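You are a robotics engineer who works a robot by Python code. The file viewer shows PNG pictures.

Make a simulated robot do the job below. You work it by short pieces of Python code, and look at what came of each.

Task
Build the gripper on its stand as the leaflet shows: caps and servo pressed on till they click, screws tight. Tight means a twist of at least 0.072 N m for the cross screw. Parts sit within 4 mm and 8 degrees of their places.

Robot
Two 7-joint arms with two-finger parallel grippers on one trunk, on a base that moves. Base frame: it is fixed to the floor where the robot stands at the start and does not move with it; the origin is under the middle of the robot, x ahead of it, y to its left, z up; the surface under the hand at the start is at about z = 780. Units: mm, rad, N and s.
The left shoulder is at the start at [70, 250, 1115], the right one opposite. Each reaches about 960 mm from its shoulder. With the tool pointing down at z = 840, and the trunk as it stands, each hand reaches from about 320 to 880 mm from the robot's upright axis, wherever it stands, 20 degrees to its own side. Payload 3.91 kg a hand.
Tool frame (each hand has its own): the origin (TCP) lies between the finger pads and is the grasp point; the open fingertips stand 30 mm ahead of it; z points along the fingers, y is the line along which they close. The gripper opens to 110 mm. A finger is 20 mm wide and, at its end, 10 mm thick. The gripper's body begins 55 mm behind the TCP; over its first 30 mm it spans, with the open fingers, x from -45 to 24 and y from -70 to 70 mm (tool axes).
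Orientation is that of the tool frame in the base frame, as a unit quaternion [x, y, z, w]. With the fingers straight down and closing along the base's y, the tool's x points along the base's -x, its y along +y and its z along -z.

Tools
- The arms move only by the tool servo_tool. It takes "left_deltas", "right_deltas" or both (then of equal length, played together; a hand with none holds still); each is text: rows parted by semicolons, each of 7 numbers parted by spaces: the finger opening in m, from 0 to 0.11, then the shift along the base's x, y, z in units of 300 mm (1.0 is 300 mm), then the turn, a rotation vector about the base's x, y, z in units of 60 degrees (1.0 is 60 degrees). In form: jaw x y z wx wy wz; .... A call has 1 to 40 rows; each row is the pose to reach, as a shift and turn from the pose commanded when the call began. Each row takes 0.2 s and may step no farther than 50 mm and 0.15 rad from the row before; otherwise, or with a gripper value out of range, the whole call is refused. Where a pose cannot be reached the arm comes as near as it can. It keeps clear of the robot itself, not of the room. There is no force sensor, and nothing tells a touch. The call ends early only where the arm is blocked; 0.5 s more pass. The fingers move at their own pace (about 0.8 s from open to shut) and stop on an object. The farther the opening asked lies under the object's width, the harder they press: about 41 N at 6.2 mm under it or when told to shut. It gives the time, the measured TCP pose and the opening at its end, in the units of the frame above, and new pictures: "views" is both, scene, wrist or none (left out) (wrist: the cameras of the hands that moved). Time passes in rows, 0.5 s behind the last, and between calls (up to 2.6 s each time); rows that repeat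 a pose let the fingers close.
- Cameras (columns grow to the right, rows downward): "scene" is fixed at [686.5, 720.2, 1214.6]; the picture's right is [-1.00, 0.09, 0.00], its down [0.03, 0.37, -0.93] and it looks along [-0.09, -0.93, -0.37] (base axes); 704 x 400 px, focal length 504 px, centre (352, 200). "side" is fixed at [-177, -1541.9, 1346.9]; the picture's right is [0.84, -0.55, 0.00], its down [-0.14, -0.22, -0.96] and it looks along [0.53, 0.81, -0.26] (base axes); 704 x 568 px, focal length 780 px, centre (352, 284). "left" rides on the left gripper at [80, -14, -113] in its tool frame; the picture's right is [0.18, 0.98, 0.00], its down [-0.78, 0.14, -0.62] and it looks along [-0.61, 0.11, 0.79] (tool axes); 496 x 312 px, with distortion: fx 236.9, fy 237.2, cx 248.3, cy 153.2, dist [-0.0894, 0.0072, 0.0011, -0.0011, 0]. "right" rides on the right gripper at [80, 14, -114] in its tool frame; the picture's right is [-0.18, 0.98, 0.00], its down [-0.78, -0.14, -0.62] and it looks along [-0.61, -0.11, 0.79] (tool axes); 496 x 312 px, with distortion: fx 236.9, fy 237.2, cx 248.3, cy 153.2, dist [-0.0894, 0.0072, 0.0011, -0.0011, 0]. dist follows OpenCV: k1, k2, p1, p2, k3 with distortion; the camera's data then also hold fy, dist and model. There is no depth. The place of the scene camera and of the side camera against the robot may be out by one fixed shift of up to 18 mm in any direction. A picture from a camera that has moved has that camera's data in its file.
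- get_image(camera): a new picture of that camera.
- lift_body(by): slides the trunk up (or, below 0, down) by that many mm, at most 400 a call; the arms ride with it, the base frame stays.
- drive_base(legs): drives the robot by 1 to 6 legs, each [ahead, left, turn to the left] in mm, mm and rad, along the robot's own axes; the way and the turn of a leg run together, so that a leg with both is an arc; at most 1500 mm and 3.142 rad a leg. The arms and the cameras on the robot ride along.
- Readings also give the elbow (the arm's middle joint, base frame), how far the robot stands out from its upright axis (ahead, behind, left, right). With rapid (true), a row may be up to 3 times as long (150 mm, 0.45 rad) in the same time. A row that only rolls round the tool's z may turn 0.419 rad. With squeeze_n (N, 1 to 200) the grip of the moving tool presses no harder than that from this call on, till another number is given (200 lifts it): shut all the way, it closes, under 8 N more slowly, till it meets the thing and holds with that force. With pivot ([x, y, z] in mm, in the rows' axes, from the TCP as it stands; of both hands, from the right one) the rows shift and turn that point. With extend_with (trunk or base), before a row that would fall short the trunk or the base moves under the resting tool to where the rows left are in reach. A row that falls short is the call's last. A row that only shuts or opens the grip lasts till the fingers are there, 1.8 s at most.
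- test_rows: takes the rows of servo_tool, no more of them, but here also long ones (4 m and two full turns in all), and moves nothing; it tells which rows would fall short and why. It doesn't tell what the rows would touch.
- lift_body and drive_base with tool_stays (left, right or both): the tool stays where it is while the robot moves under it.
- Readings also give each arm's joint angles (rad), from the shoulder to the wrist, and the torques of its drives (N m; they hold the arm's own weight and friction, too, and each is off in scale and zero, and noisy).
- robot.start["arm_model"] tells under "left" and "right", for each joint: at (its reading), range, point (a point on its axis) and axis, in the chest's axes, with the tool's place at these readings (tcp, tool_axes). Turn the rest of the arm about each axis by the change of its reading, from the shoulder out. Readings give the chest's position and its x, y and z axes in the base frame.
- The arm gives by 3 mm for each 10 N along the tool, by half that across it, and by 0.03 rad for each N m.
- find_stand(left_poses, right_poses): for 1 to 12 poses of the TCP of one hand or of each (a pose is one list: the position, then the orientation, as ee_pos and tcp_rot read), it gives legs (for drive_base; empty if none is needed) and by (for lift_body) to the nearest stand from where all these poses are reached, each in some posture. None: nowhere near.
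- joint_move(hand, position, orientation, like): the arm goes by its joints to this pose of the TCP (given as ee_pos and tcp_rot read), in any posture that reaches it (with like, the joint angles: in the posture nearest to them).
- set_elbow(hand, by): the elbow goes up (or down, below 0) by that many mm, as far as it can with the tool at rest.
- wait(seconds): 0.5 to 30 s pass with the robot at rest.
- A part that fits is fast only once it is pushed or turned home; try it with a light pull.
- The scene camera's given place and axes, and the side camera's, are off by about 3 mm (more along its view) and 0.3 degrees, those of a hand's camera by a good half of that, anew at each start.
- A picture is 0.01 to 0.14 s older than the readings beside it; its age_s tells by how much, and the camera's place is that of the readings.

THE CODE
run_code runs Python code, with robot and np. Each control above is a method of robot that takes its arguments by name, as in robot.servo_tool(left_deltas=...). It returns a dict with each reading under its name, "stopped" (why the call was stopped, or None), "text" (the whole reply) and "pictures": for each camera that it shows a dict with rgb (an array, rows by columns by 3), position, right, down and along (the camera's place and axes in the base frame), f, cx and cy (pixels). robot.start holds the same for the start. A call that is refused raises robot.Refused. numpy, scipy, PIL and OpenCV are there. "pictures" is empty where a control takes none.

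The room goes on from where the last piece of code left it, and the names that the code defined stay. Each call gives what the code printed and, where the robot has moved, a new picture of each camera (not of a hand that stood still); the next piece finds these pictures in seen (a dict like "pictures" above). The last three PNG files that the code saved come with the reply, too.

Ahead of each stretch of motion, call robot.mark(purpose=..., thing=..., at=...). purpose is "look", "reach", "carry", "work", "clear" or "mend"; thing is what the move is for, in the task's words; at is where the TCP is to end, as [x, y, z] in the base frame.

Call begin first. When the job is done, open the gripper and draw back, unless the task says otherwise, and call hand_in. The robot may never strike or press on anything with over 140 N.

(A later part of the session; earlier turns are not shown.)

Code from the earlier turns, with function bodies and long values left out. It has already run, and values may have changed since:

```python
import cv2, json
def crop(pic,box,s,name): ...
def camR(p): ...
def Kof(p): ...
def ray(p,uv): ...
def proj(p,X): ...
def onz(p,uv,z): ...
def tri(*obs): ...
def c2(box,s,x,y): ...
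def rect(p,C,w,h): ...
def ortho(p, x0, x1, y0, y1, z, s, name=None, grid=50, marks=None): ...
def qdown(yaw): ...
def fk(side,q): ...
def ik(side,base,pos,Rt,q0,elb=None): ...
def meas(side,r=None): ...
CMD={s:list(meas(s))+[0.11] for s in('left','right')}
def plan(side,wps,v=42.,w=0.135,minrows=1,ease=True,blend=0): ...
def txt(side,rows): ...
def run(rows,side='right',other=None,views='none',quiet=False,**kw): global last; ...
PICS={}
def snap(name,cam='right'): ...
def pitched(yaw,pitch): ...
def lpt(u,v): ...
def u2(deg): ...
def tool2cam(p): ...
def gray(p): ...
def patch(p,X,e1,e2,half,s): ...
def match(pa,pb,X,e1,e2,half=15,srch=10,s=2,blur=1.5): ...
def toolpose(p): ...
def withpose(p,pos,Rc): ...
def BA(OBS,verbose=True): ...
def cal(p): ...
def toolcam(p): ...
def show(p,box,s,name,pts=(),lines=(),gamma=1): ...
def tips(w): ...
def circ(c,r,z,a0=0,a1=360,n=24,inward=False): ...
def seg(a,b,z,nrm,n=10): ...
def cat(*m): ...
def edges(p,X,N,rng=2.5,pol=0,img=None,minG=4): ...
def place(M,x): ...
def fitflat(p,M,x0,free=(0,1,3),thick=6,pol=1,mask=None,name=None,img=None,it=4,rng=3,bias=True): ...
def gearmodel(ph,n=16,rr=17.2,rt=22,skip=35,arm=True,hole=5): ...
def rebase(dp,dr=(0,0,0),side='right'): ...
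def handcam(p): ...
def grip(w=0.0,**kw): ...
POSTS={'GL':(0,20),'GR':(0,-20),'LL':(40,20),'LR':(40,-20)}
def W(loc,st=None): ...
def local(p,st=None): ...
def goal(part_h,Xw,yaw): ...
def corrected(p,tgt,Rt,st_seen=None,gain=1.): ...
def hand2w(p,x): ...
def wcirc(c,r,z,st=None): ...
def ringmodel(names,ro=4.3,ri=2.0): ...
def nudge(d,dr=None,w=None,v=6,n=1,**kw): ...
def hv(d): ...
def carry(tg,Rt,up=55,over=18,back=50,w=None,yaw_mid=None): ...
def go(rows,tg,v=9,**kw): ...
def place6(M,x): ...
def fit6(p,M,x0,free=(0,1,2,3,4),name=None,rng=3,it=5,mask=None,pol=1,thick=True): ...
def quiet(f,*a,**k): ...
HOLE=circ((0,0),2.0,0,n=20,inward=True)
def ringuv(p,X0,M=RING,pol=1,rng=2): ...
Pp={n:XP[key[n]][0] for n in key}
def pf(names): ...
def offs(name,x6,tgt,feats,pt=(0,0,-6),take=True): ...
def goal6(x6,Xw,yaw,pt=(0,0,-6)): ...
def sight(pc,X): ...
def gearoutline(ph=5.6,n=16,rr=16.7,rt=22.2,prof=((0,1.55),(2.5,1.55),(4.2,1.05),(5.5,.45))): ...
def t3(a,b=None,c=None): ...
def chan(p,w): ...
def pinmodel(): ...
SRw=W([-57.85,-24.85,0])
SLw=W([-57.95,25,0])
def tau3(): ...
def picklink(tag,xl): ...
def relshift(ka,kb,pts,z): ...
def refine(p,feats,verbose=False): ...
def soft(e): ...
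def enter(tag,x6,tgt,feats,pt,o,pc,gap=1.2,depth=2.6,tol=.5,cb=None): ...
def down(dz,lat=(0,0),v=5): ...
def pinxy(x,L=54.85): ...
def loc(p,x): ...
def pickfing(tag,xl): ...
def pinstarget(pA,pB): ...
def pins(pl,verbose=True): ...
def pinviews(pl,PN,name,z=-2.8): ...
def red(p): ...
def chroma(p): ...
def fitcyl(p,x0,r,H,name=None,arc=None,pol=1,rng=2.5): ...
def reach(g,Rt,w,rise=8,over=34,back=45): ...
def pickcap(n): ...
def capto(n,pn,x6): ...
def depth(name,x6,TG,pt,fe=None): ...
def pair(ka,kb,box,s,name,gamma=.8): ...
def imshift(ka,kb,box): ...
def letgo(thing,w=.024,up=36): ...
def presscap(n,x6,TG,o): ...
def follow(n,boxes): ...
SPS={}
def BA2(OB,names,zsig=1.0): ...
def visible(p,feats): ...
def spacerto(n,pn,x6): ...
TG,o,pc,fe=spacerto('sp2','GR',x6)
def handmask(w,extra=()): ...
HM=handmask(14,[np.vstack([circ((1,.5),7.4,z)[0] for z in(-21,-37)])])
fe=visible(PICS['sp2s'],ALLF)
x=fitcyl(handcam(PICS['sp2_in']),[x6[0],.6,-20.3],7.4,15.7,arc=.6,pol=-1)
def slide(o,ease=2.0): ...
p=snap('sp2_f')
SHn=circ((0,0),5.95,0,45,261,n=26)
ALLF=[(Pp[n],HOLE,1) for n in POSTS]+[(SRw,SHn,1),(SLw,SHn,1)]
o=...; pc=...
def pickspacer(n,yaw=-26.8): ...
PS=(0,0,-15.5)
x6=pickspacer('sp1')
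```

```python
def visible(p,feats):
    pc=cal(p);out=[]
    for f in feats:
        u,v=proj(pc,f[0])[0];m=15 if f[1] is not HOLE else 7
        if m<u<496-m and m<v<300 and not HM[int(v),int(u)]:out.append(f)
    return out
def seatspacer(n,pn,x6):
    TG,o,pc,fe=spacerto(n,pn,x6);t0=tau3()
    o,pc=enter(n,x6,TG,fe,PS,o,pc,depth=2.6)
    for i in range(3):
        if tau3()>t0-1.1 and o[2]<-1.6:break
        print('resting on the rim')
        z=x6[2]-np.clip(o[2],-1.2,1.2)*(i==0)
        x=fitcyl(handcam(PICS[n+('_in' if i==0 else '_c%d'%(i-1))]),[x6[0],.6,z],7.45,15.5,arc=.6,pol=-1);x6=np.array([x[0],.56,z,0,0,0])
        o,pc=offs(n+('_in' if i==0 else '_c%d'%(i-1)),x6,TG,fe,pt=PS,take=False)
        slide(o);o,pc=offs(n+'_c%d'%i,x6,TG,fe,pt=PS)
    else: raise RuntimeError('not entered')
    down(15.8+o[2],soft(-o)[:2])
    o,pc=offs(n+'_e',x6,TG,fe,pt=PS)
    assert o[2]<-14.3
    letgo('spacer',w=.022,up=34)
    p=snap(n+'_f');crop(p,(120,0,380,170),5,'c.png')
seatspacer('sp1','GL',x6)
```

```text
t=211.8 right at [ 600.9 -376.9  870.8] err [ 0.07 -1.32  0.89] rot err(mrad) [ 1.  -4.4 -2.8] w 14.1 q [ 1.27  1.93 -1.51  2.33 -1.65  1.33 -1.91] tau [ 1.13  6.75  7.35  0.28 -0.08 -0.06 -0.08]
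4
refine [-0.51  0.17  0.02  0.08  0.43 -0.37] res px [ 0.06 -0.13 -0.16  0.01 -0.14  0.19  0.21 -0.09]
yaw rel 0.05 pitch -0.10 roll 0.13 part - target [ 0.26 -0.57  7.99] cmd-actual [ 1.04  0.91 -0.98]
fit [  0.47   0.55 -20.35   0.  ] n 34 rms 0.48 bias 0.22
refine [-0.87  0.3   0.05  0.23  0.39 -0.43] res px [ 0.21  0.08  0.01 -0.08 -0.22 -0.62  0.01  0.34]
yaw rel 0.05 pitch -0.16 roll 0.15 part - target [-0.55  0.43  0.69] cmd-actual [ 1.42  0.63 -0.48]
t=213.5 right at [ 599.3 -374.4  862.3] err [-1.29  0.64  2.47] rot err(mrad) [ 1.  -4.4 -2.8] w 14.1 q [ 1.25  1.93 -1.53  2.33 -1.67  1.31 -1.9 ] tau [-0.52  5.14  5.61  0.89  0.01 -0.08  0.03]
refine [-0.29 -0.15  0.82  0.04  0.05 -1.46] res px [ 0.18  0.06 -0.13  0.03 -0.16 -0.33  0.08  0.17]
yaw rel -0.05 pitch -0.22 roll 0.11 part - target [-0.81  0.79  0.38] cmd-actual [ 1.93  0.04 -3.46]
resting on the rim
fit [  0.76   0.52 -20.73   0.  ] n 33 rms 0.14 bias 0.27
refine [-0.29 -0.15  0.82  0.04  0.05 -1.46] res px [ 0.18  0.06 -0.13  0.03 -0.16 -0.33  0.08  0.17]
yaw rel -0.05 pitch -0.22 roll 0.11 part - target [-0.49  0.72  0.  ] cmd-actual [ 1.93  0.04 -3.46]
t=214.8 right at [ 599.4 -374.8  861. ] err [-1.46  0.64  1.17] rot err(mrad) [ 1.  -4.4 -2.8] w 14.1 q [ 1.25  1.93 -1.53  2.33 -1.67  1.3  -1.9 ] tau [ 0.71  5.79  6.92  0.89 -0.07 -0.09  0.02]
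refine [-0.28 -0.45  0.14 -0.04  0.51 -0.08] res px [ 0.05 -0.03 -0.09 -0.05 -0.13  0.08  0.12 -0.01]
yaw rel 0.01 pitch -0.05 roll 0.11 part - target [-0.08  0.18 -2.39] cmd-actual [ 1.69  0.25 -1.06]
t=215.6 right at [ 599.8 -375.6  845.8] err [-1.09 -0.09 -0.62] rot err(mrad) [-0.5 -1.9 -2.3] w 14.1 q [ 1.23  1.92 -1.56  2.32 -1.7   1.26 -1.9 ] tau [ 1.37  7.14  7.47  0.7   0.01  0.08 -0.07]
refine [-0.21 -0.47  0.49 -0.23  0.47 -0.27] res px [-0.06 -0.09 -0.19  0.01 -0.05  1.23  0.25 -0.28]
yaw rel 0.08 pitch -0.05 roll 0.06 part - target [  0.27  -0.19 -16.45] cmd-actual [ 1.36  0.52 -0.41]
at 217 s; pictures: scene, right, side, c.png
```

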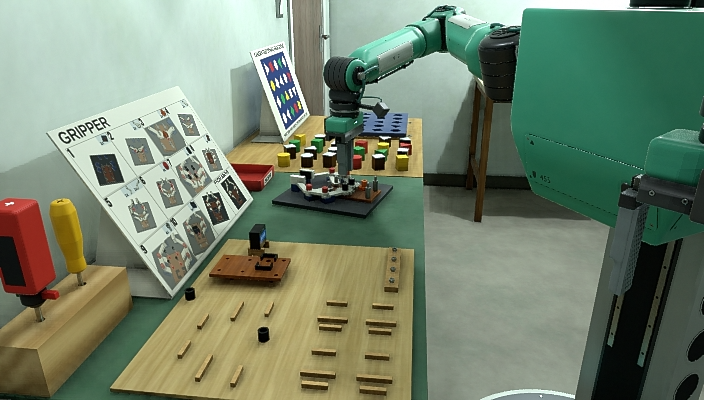

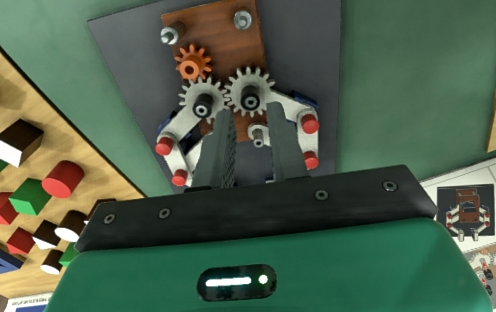

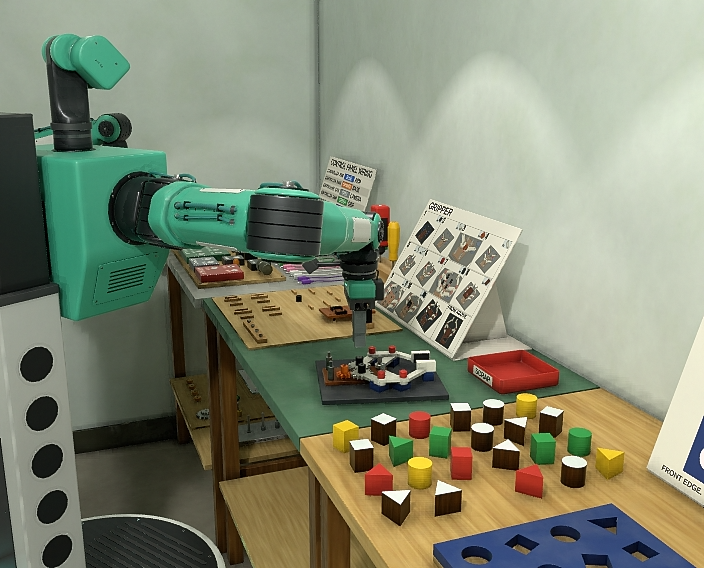

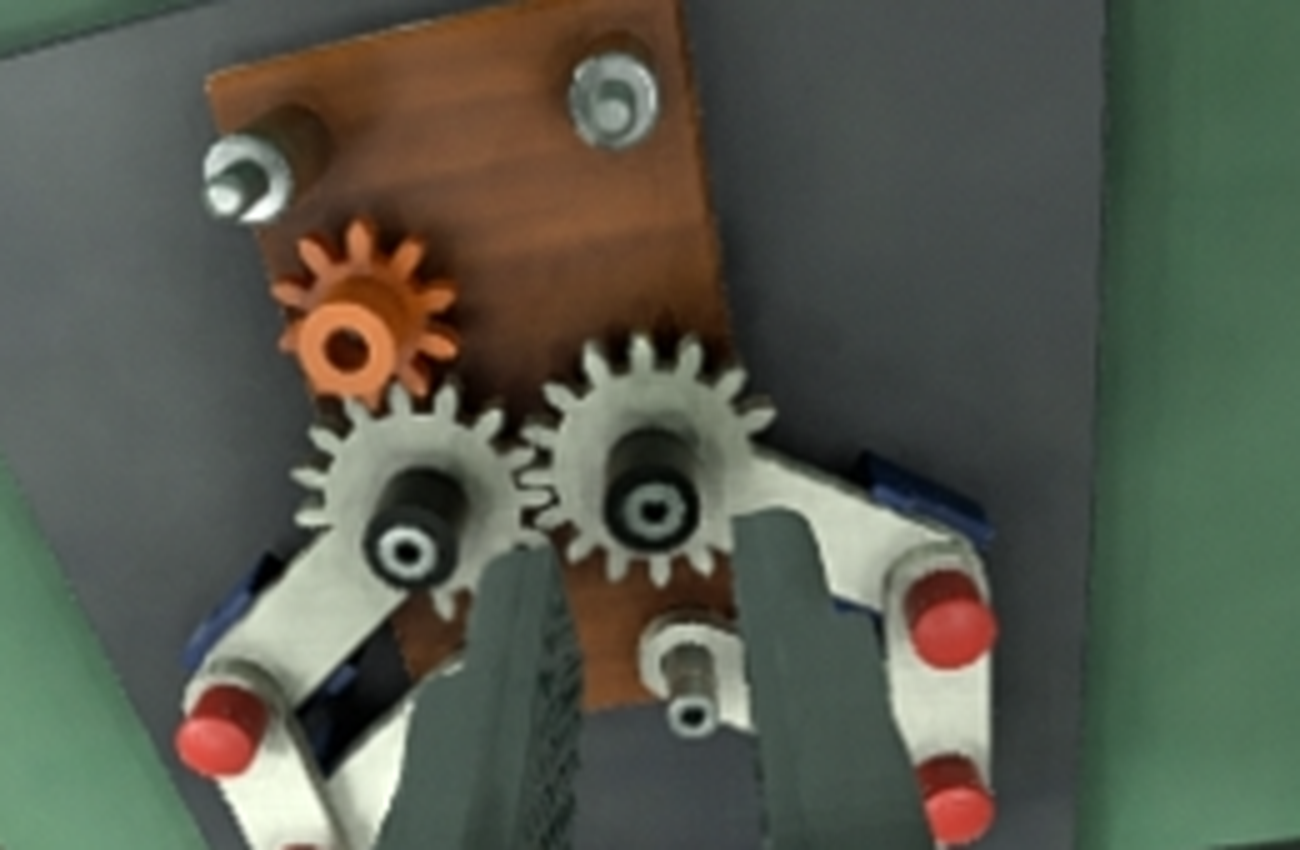

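```python
import inspect
ps=robot.get_image(camera='scene')['pictures']['scene'];pd_=robot.get_image(camera='side')['pictures']['side']
crop(ps,(100,60,560,330),3,'a.png');crop(pd_,(250,150,704,450),3,'b.png')
crop(PICS['f2h'],(0,0,496,312),3,'c.png')
```

```text
at 217 s; pictures: a.png, b.png, c.png
```

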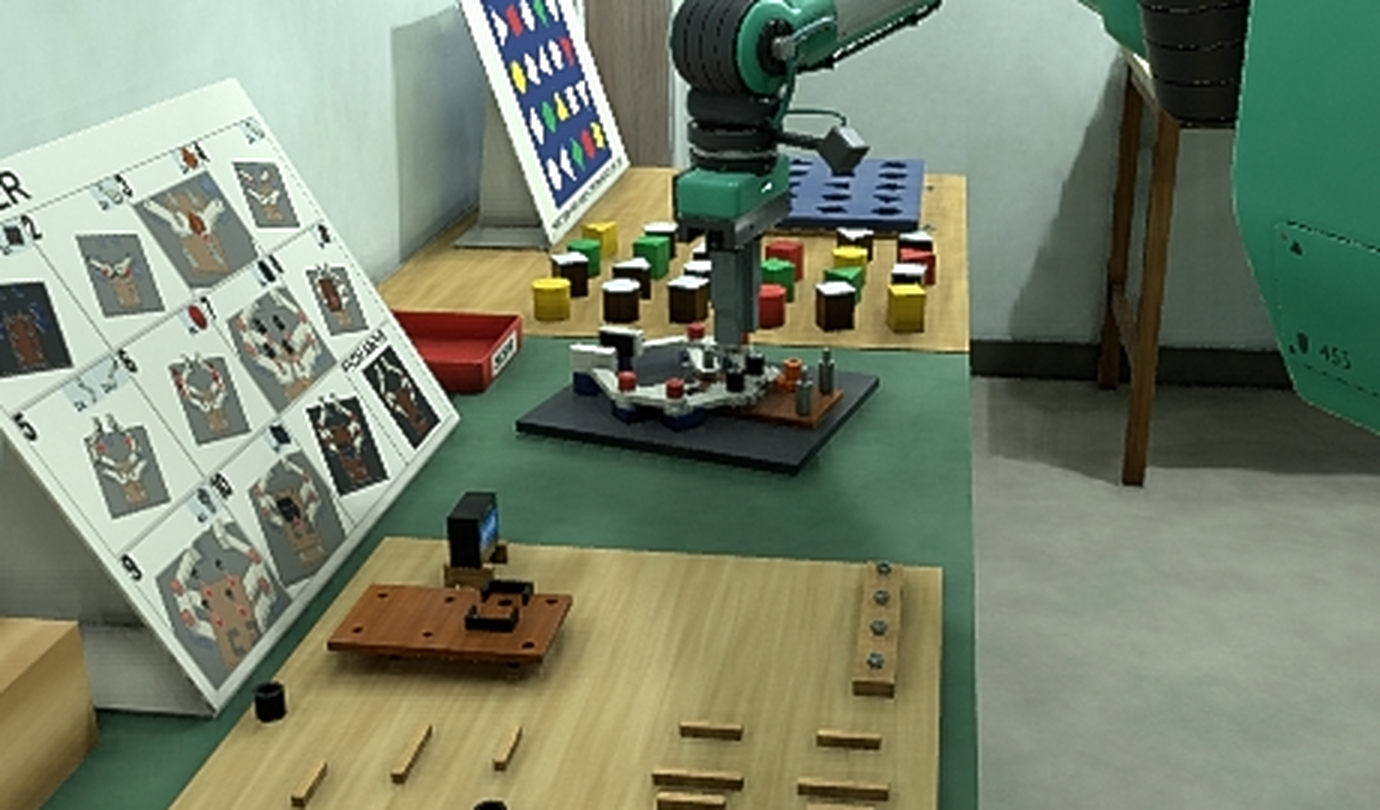

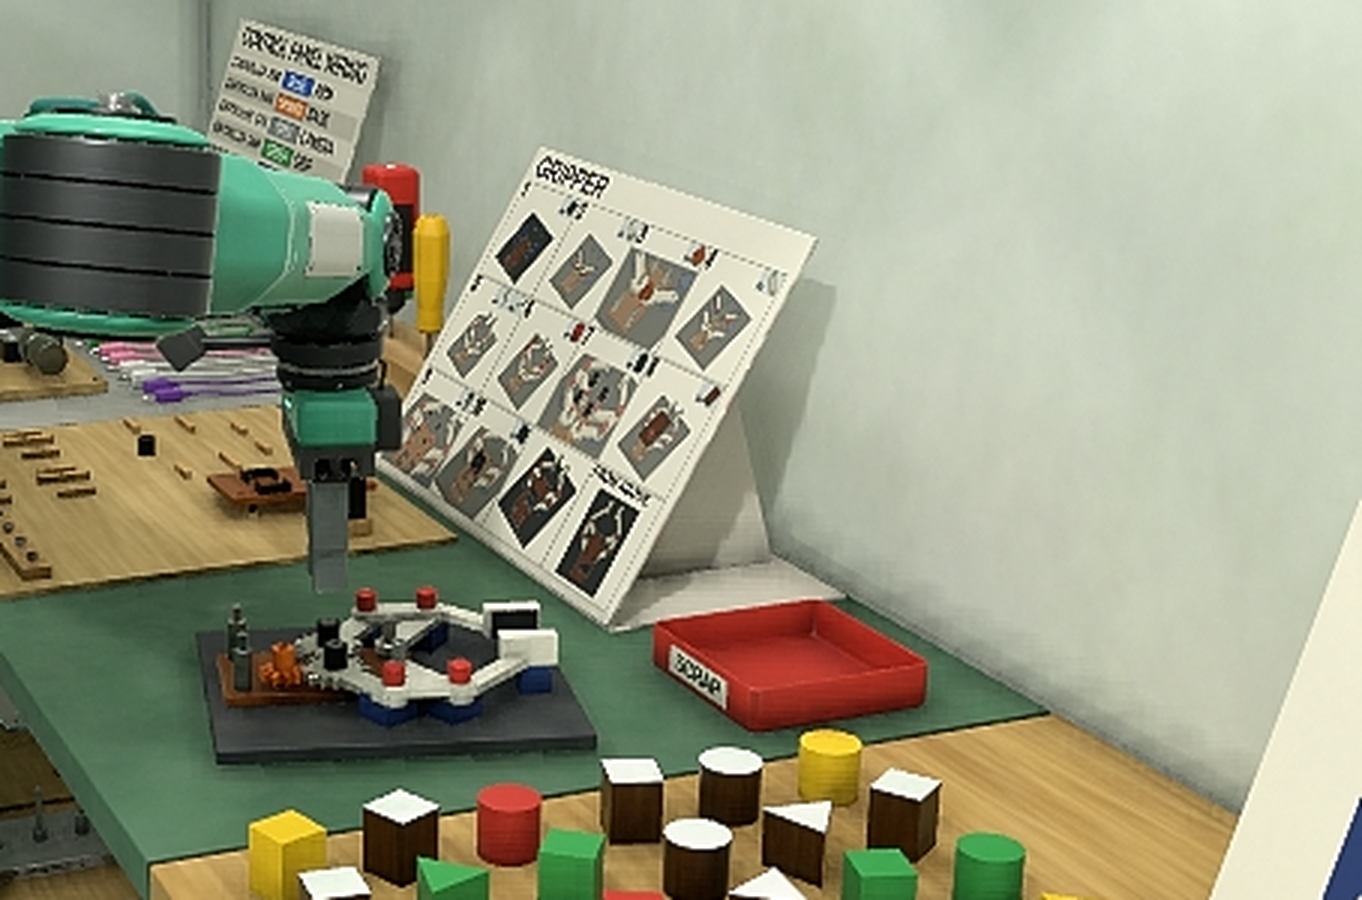

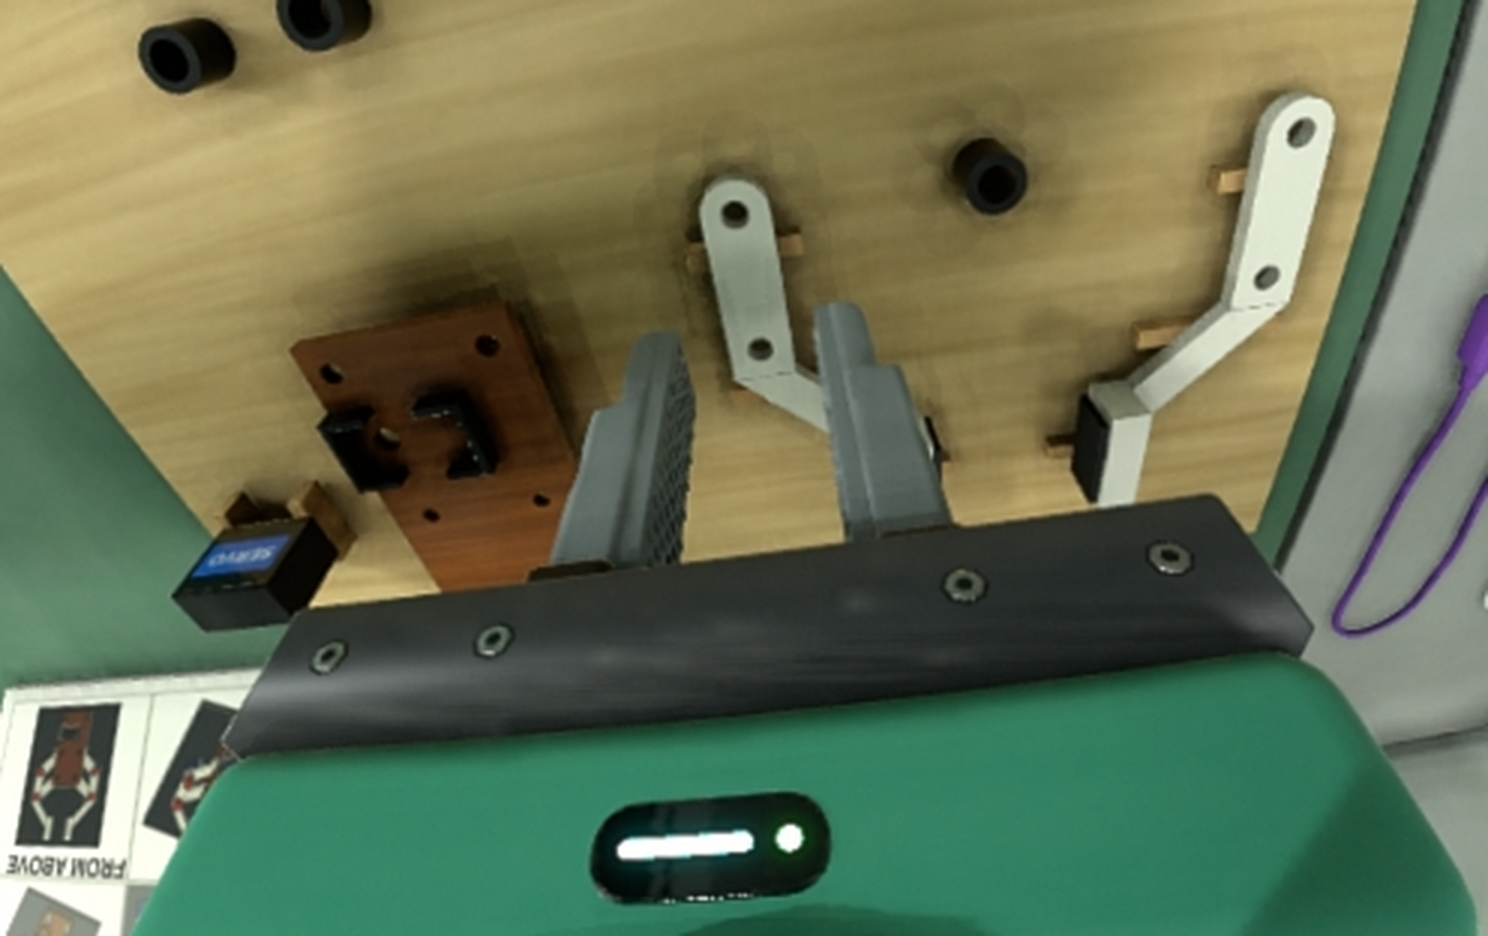

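```python
x6=pickspacer('sp3');print(x6)
```

```text
t=222.3 right at [753.3 133.6 822.9] err [-0.6   0.14  1.1 ] rot err(mrad) [-0.5 -1.9 -2.3] w 27.1 q [ 1.32  0.45 -1.47  1.58 -1.8   1.56 -1.2 ] tau [26.19  0.91  9.5   1.97  0.01 -0.06 -0.07]
fit [ -0.88   1.24 -19.72   0.  ] n 44 rms 0.24 bias 0.17
t=223.6 right at [753.  133.4 823. ] err [-0.9  -0.06  1.2 ] rot err(mrad) [ 4.4  1.  -2.8] w 14.6 q [ 1.32  0.46 -1.47  1.58 -1.8   1.56 -1.2 ] tau [25.49 -0.26  8.6   1.16  0.03 -0.08 -0.07]
fit [ -0.37   0.53 -19.66   0.  ] n 33 rms 0.13 bias 0.18
[ -0.37   0.56 -19.66   0.     0.     0.  ]
at 224 s; pictures: scene, right, side, b.png, a.png
```

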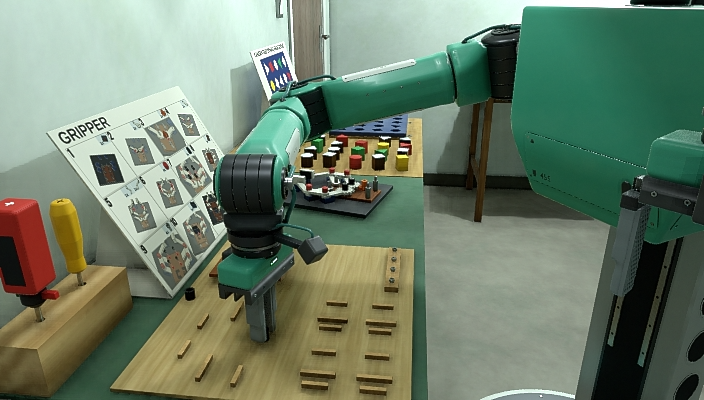

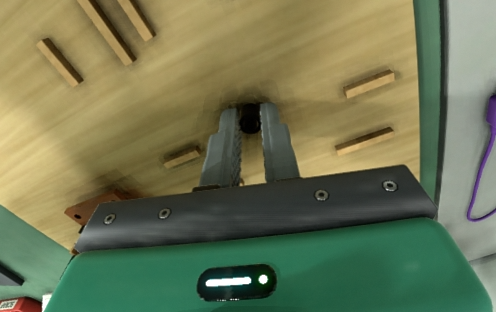

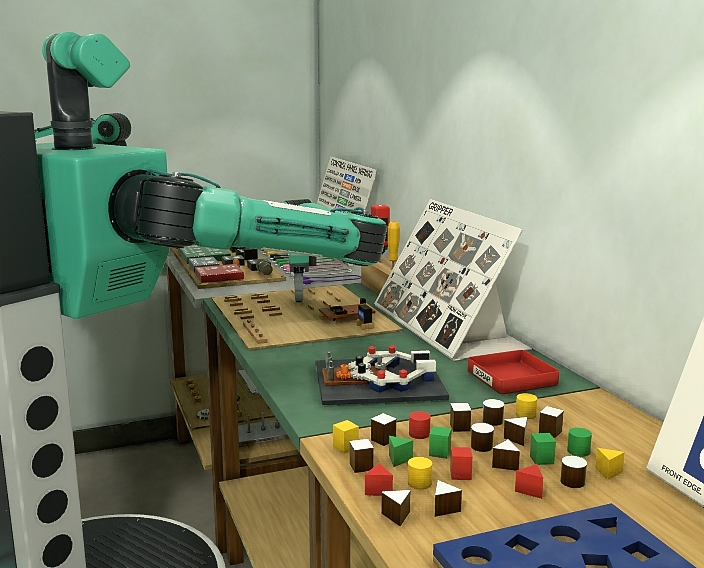

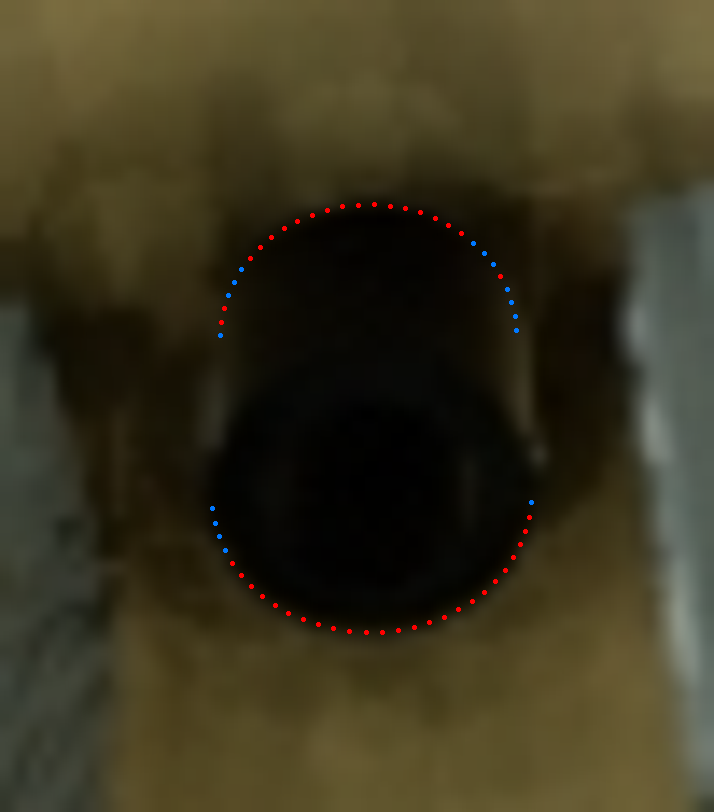

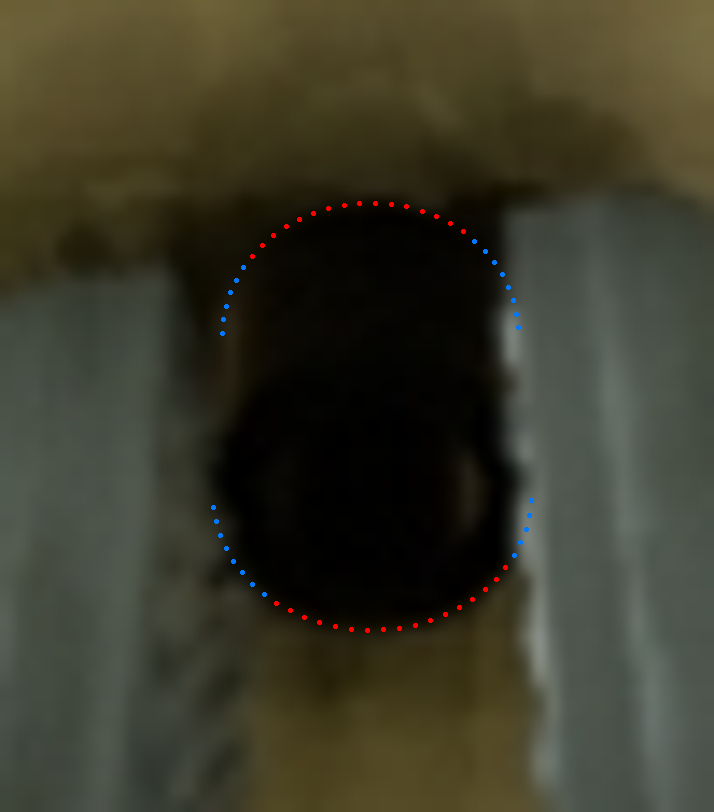

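```python
seatspacer('sp3','LR',x6)
```

```text
t=228.6 right at [ 618.5 -429.4  870. ] err [-0.55  0.16  0.78] rot err(mrad) [-2.4 -1.5 -2.8] w 14.6 q [ 1.27  1.98 -1.52  2.2  -1.61  1.31 -2.09] tau [0.   6.04 8.1  0.06 0.   0.07 0.03]
3
refine [-0.78 -0.15 -0.33 -0.05 -0.08 -0.02] res px [-0.16  0.05  0.05 -0.13  0.08  0.05]
yaw rel 0.02 pitch -0.06 roll -0.03 part - target [0.11 0.13 7.03] cmd-actual [ 1.12  0.14 -0.03]
fit [ -0.25   0.6  -19.66   0.  ] n 34 rms 0.13 bias 0.07
refine [-0.06 -0.27  0.15  0.04 -0.39 -0.52] res px [-0.17  0.03  0.08 -0.23  0.06  0.22]
yaw rel 0.07 pitch -0.10 roll 0.03 part - target [-0.83  0.32  1.46] cmd-actual [ 1.77 -0.01 -0.29]
t=230.7 right at [ 618.9 -429.4  860.3] err [-0.28  0.32  0.97] rot err(mrad) [-2.4 -1.5 -2.8] w 14.6 q [ 1.26  1.98 -1.54  2.2  -1.62  1.29 -2.09] tau [ 0.92  6.9   8.    0.16  0.05  0.09 -0.08]
refine [-0.4  -0.47 -0.64 -0.15 -0.16 -0.16] res px [-0.17  0.02  0.11 -0.1   0.02  0.07]
yaw rel 0.02 pitch -0.08 roll 0.04 part - target [-0.06 -0.62 -2.94] cmd-actual [1.45 0.77 0.05]
t=231.6 right at [ 617.7 -430.   846.8] err [-1.5  -0.53  0.33] rot err(mrad) [ 0.   0.  -2.8] w 14.6 q [ 1.25  1.96 -1.57  2.19 -1.64  1.26 -2.08] tau [ 0.45  6.81  7.72  0.   -0.19 -0.18 -0.01]
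refine [ 0.3   0.31 -0.41 -0.12 -0.32  0.19] res px [-0.26 -0.04  0.15 -0.04  0.1   0.09]
yaw rel 0.07 pitch -0.02 roll 0.04 part - target [  0.3   -0.28 -15.8 ] cmd-actual [1.08 0.7  0.04]
at 233 s; pictures: scene, right, side, c.png
```

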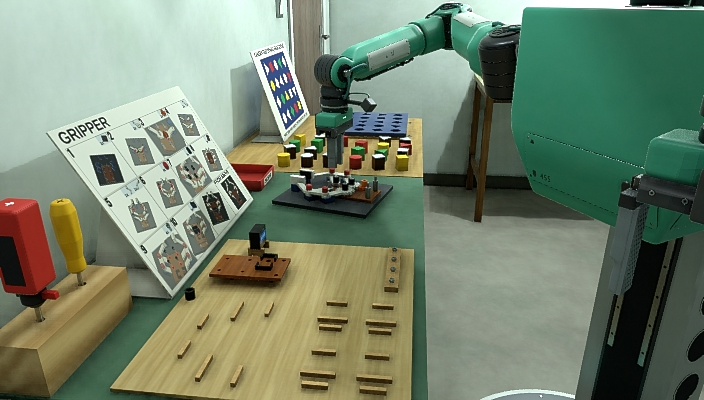

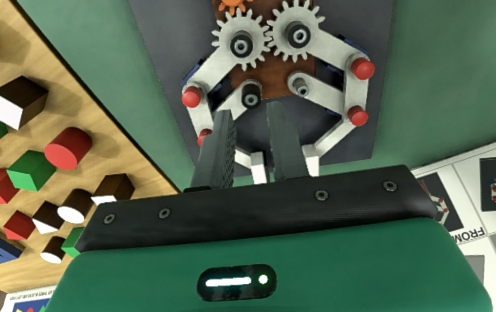

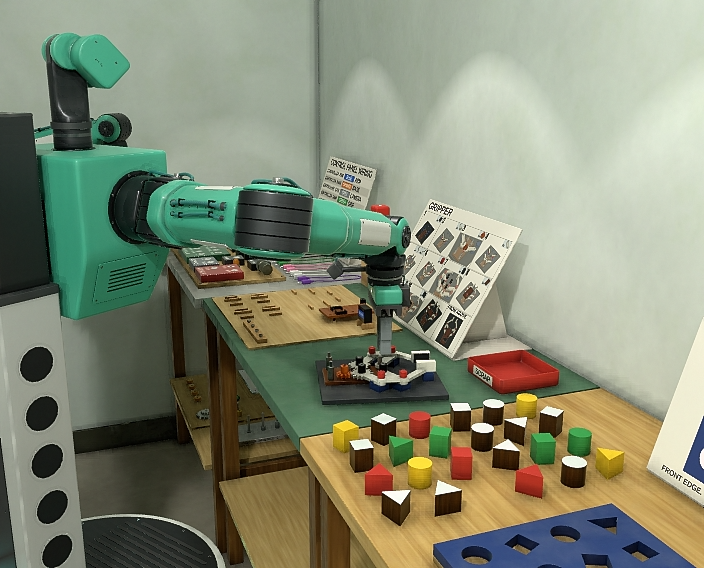

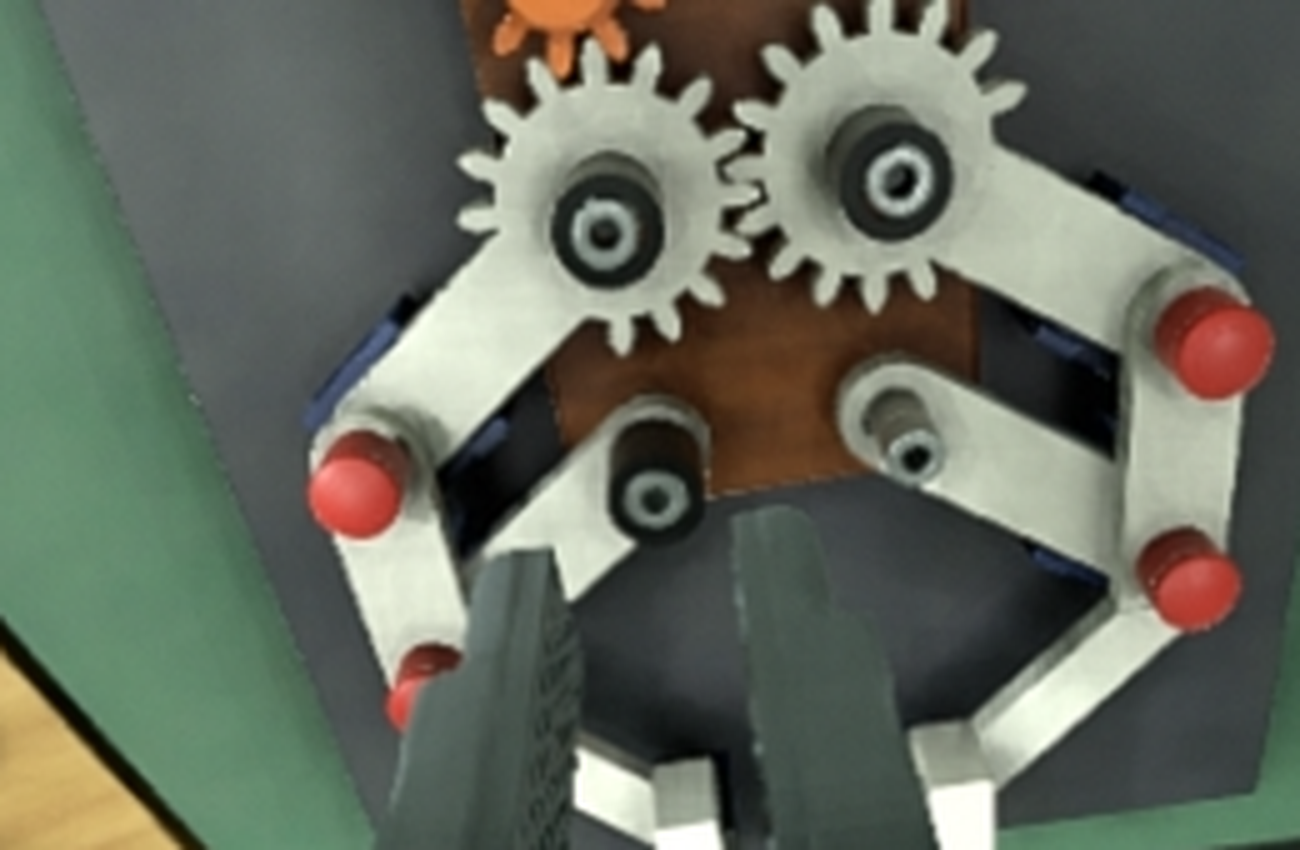

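```python
x6=pickspacer('sp4');print(x6);crop(PICS['sp4d'],(0,0,300,200),5,'c.png')
```

```text
t=238.1 right at [874.6  19.1 823.3] err [-0.51 -0.06  1.5 ] rot err(mrad) [ 0.   0.  -2.8] w 27.6 q [ 1.33  0.62 -1.44  1.38 -1.76  1.53 -1.57] tau [26.69  2.02  9.17  1.57  0.03 -0.12 -0.02]
fit [ -0.32   0.95 -19.77   0.  ] n 41 rms 0.30 bias 0.26
t=239.4 right at [875.1  19.3 823.4] err [-0.01  0.14  1.6 ] rot err(mrad) [-1.5  2.4 -2.8] w 14.3 q [ 1.33  0.62 -1.44  1.37 -1.76  1.53 -1.58] tau [27.28  2.49  9.01  1.44  0.    0.   -0.02]
fit [ -0.01   0.49 -20.04   0.  ] n 32 rms 0.13 bias 0.24
[ -0.01   0.54 -20.04   0.     0.     0.  ]
at 239 s; pictures: scene, right, side, b.png, a.png, c.png
```

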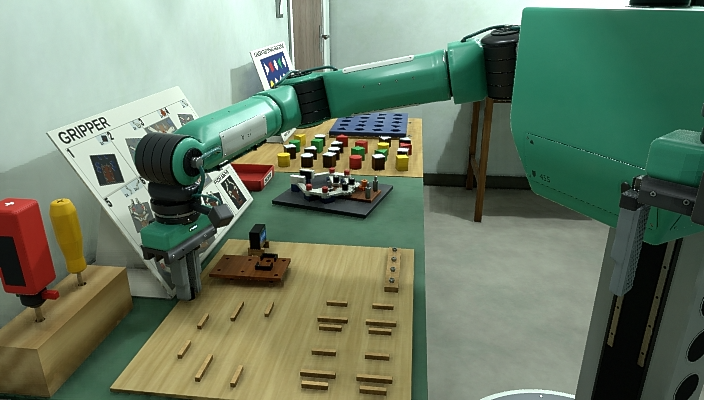

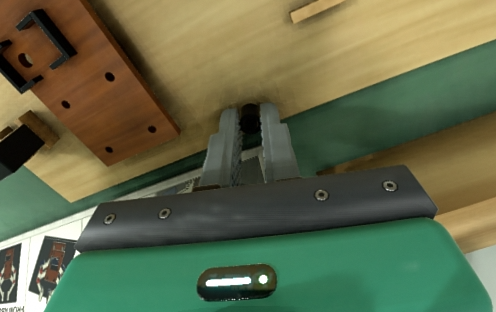

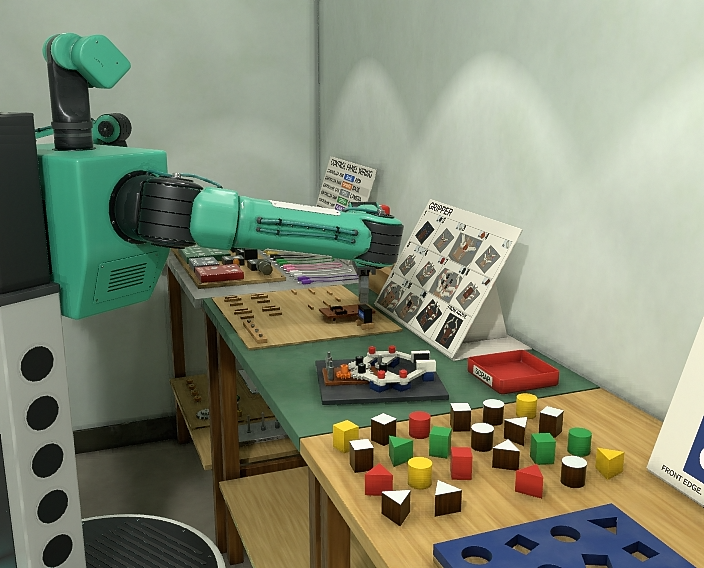

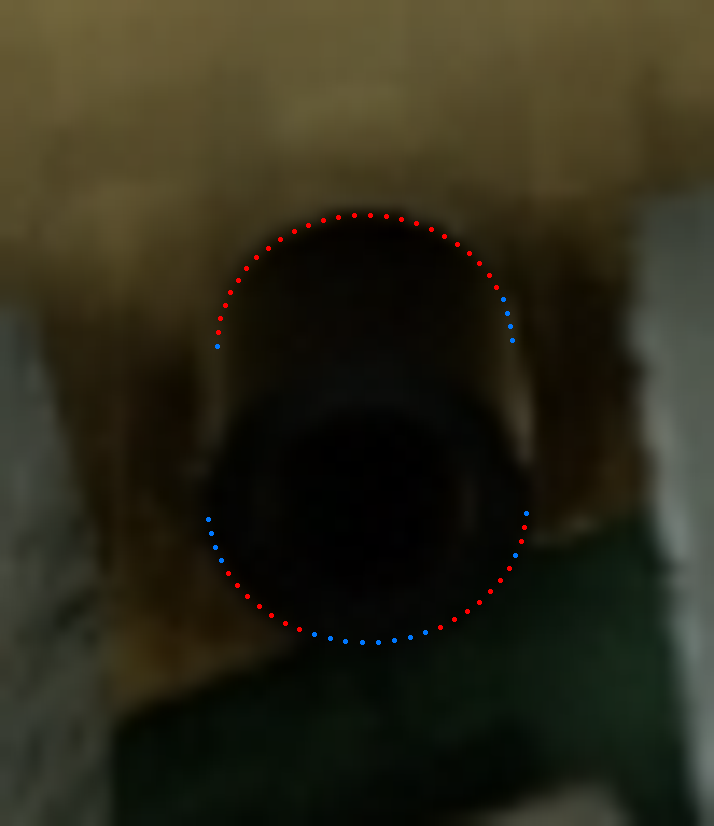

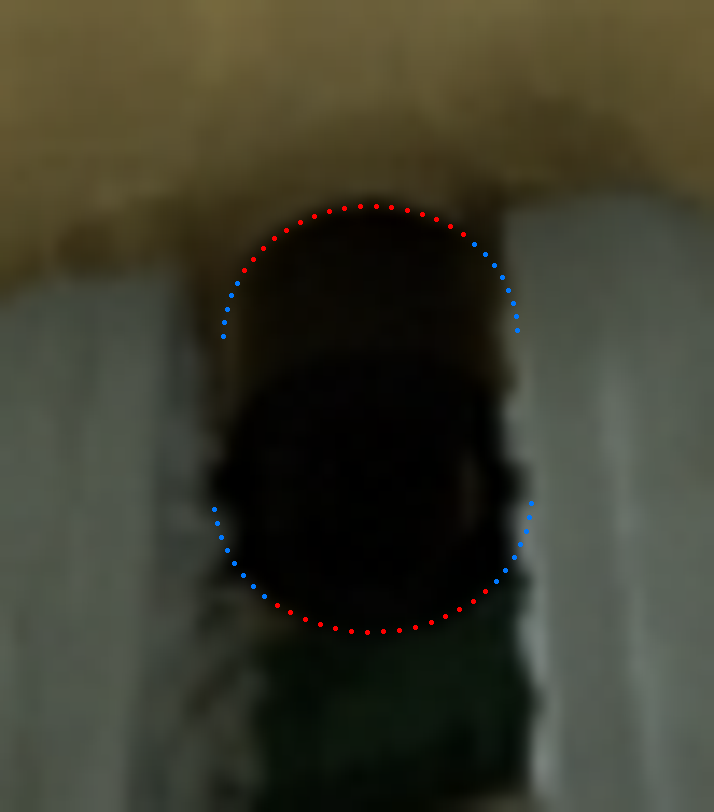

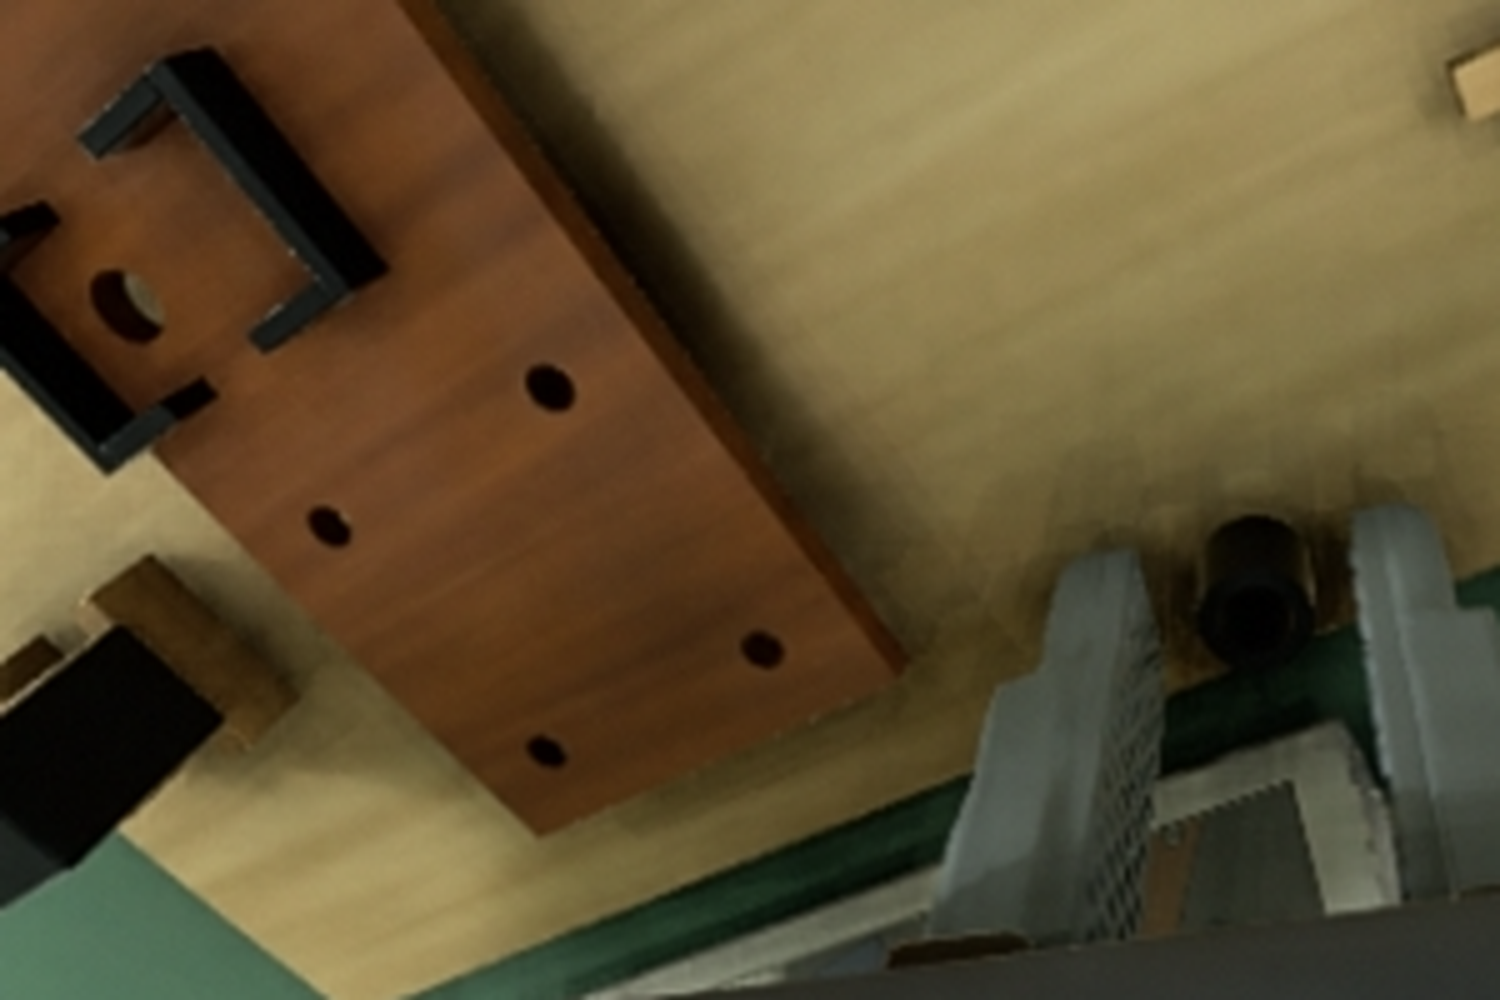

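```python
seatspacer('sp4','LL',x6)
```

```text
t=243.8 right at [ 635.7 -394.8  870.4] err [-1.3  -0.94  0.78] rot err(mrad) [-2.4 -1.5 -0.4] w 14.3 q [ 1.26  1.89 -1.49  2.21 -1.63  1.34 -1.98] tau [ 2.17  5.99  7.9  -0.27 -0.06 -0.07  0.01]
3
refine [ 0.01  0.19 -0.62  0.2  -0.23 -0.03] res px [-0.16  0.13  0.04 -0.26  0.14  0.06]
yaw rel 0.14 pitch -0.08 roll -0.07 part - target [-0.45 -0.98  6.68] cmd-actual [1.67 1.22 0.32]
fit [ -0.04   0.61 -20.04   0.  ] n 34 rms 0.34 bias 0.17
refine [-0.18 -1.01 -0.87  0.05 -0.2   0.38] res px [-0.33  0.09  0.1  -0.15  0.13  0.04]
yaw rel 0.07 pitch -0.06 roll -0.02 part - target [0.23 0.73 2.06] cmd-actual [ 1.24  0.68 -0.54]
t=245.5 right at [ 636.  -392.   863.1] err [-1.13  1.07  3.62] rot err(mrad) [-3.3 -5.4 -0.4] w 14.3 q [ 1.25  1.88 -1.5   2.21 -1.64  1.32 -1.97] tau [ 0.42  7.2   5.87 -0.88 -0.16  0.16 -0.04]
refine [ 0.15 -0.96 -0.32 -0.08 -0.17  0.73] res px [-0.26  0.01  0.08 -0.06  0.14  0.08]
yaw rel 0.19 pitch -0.28 roll 0.01 part - target [-0.19  0.97 -0.81] cmd-actual [ 1.68  0.04 -2.33]
resting on the rim
fit [ -0.5    0.64 -19.23   0.  ] n 34 rms 0.09 bias 0.08
refine [ 0.15 -0.96 -0.32 -0.08 -0.17  0.73] res px [-0.26  0.01  0.08 -0.06  0.14  0.08]
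yaw rel 0.19 pitch -0.28 roll 0.01 part - target [-0.63  1.21 -0.  ] cmd-actual [ 1.68  0.04 -2.33]
t=246.7 right at [ 636.3 -394.7  860.3] err [-1.27 -0.77  0.82] rot err(mrad) [ 1.9 -0.5 -0.4] w 14.3 q [ 1.25  1.88 -1.51  2.2  -1.64  1.31 -1.98] tau [ 2.2   7.47  7.79 -0.9  -0.27  0.12 -0.05]
refine [-0.89 -0.17 -0.33 -0.13 -0.22  0.37] res px [-0.27 -0.03  0.15 -0.16  0.05  0.2 ]
yaw rel 0.18 pitch -0.02 roll 0.11 part - target [ 0.1  -0.4  -1.98] cmd-actual [ 1.27  0.93 -0.35]
t=247.5 right at [ 636.3 -396.1  846.1] err [-1.23 -2.34  0.44] rot err(mrad) [ 0.   0.  -0.4] w 14.3 q [ 1.23  1.87 -1.53  2.2  -1.67  1.28 -1.97] tau [ 2.59  7.63  7.85  0.68 -0.09 -0.11 -0.03]
refine [-0.33  0.4  -0.26  0.01 -0.17  0.48] res px [-0.14  0.    0.01 -0.14  0.17  0.13]
yaw rel 0.13 pitch -0.06 roll -0.02 part - target [ -0.29  -0.69 -16.23] cmd-actual [1.61 1.29 0.08]
at 249 s; pictures: scene, right, side, c.png
```

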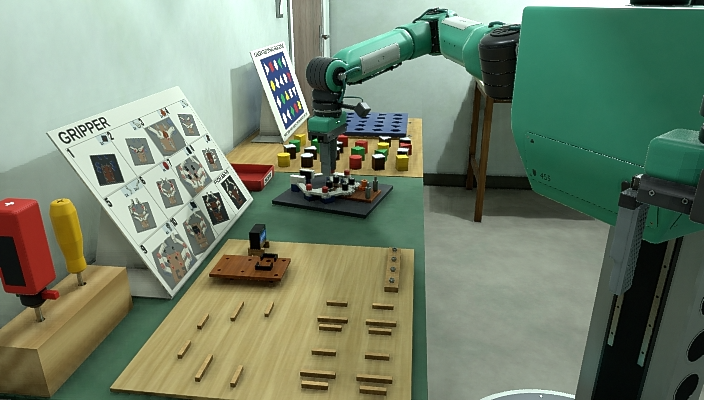

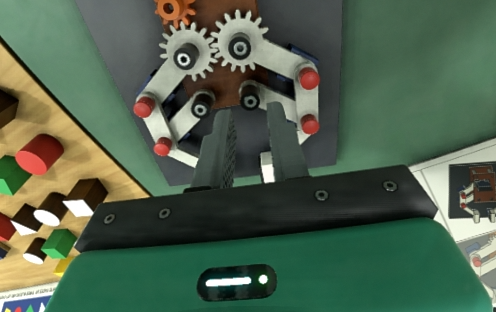

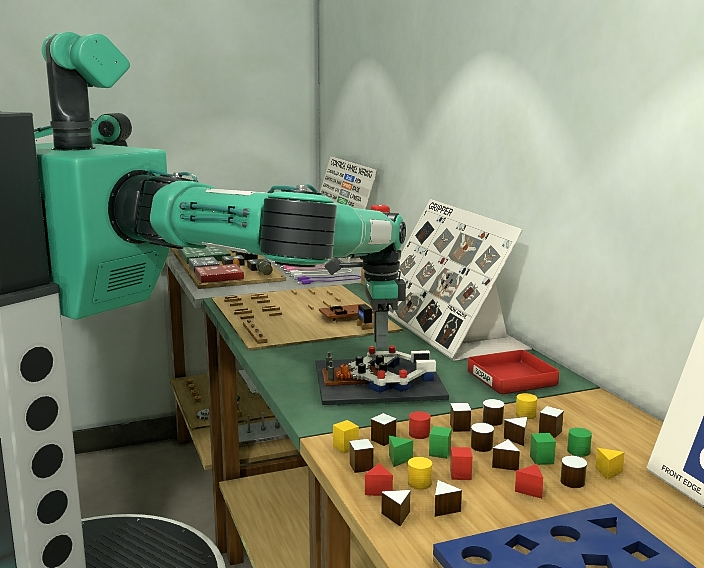

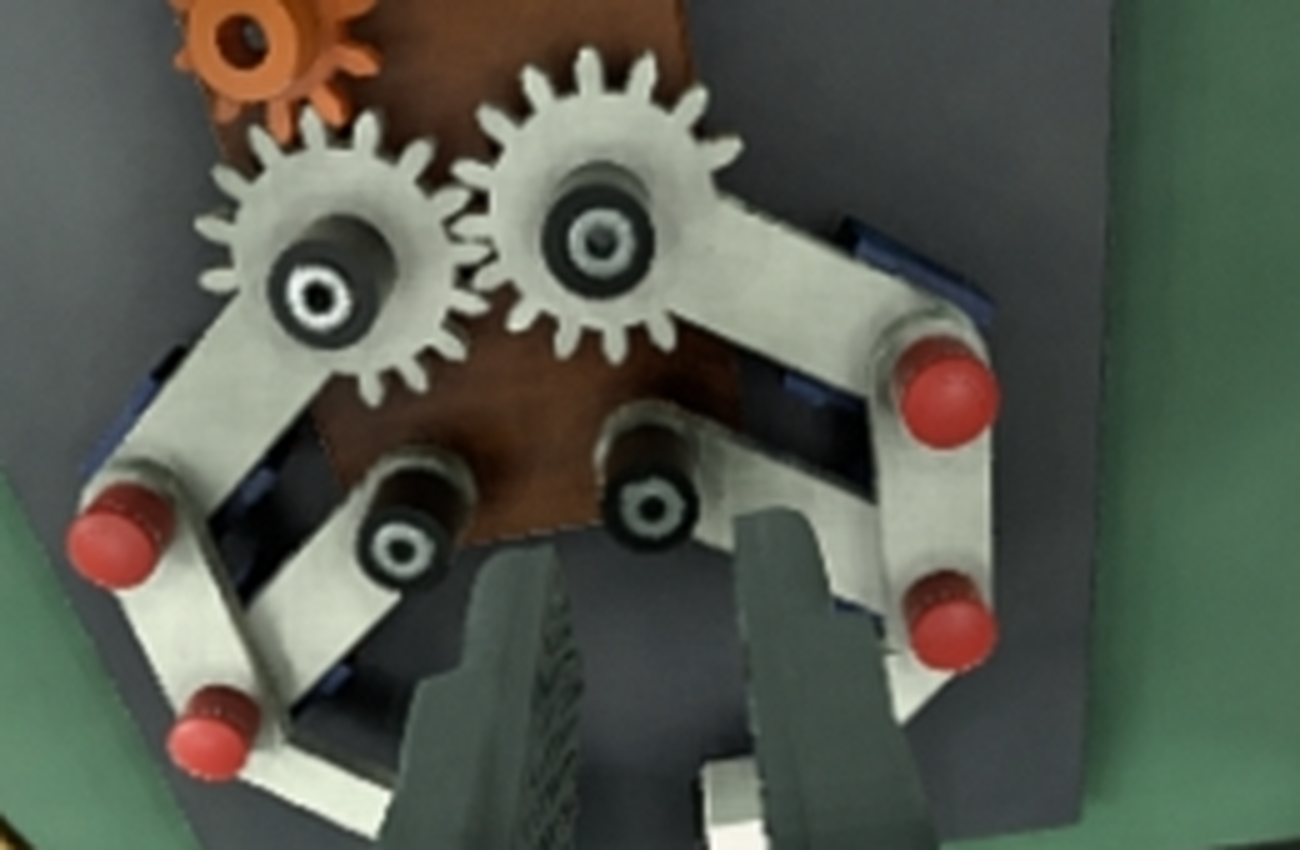

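```python
for n in ['f2h','f2d','l1h','sp4d','sp1d','sp2d','g1h','ph','lfA','lfB']:
    print(n,toolpose(PICS[n])[0])
crop(PICS['f2h'],(40,90,220,220),8,'a.png')
```

```text
f2h [756.17  65.99 866.05]
f2d [758.29  64.33 826.09]
l1h [651.53  89.9  859.26]
sp4d [874.55  18.67 822.37]
sp1d [654.13   0.53 824.02]
sp2d [645.17 -37.99 823.37]
g1h [584.54  98.51 871.41]
ph [619.46 -83.28 867.49]
lfA [ 874.51 -204.89 1023.09]
lfB [ 833.74 -199.05  905.15]
at 249 s; pictures: a.png
```

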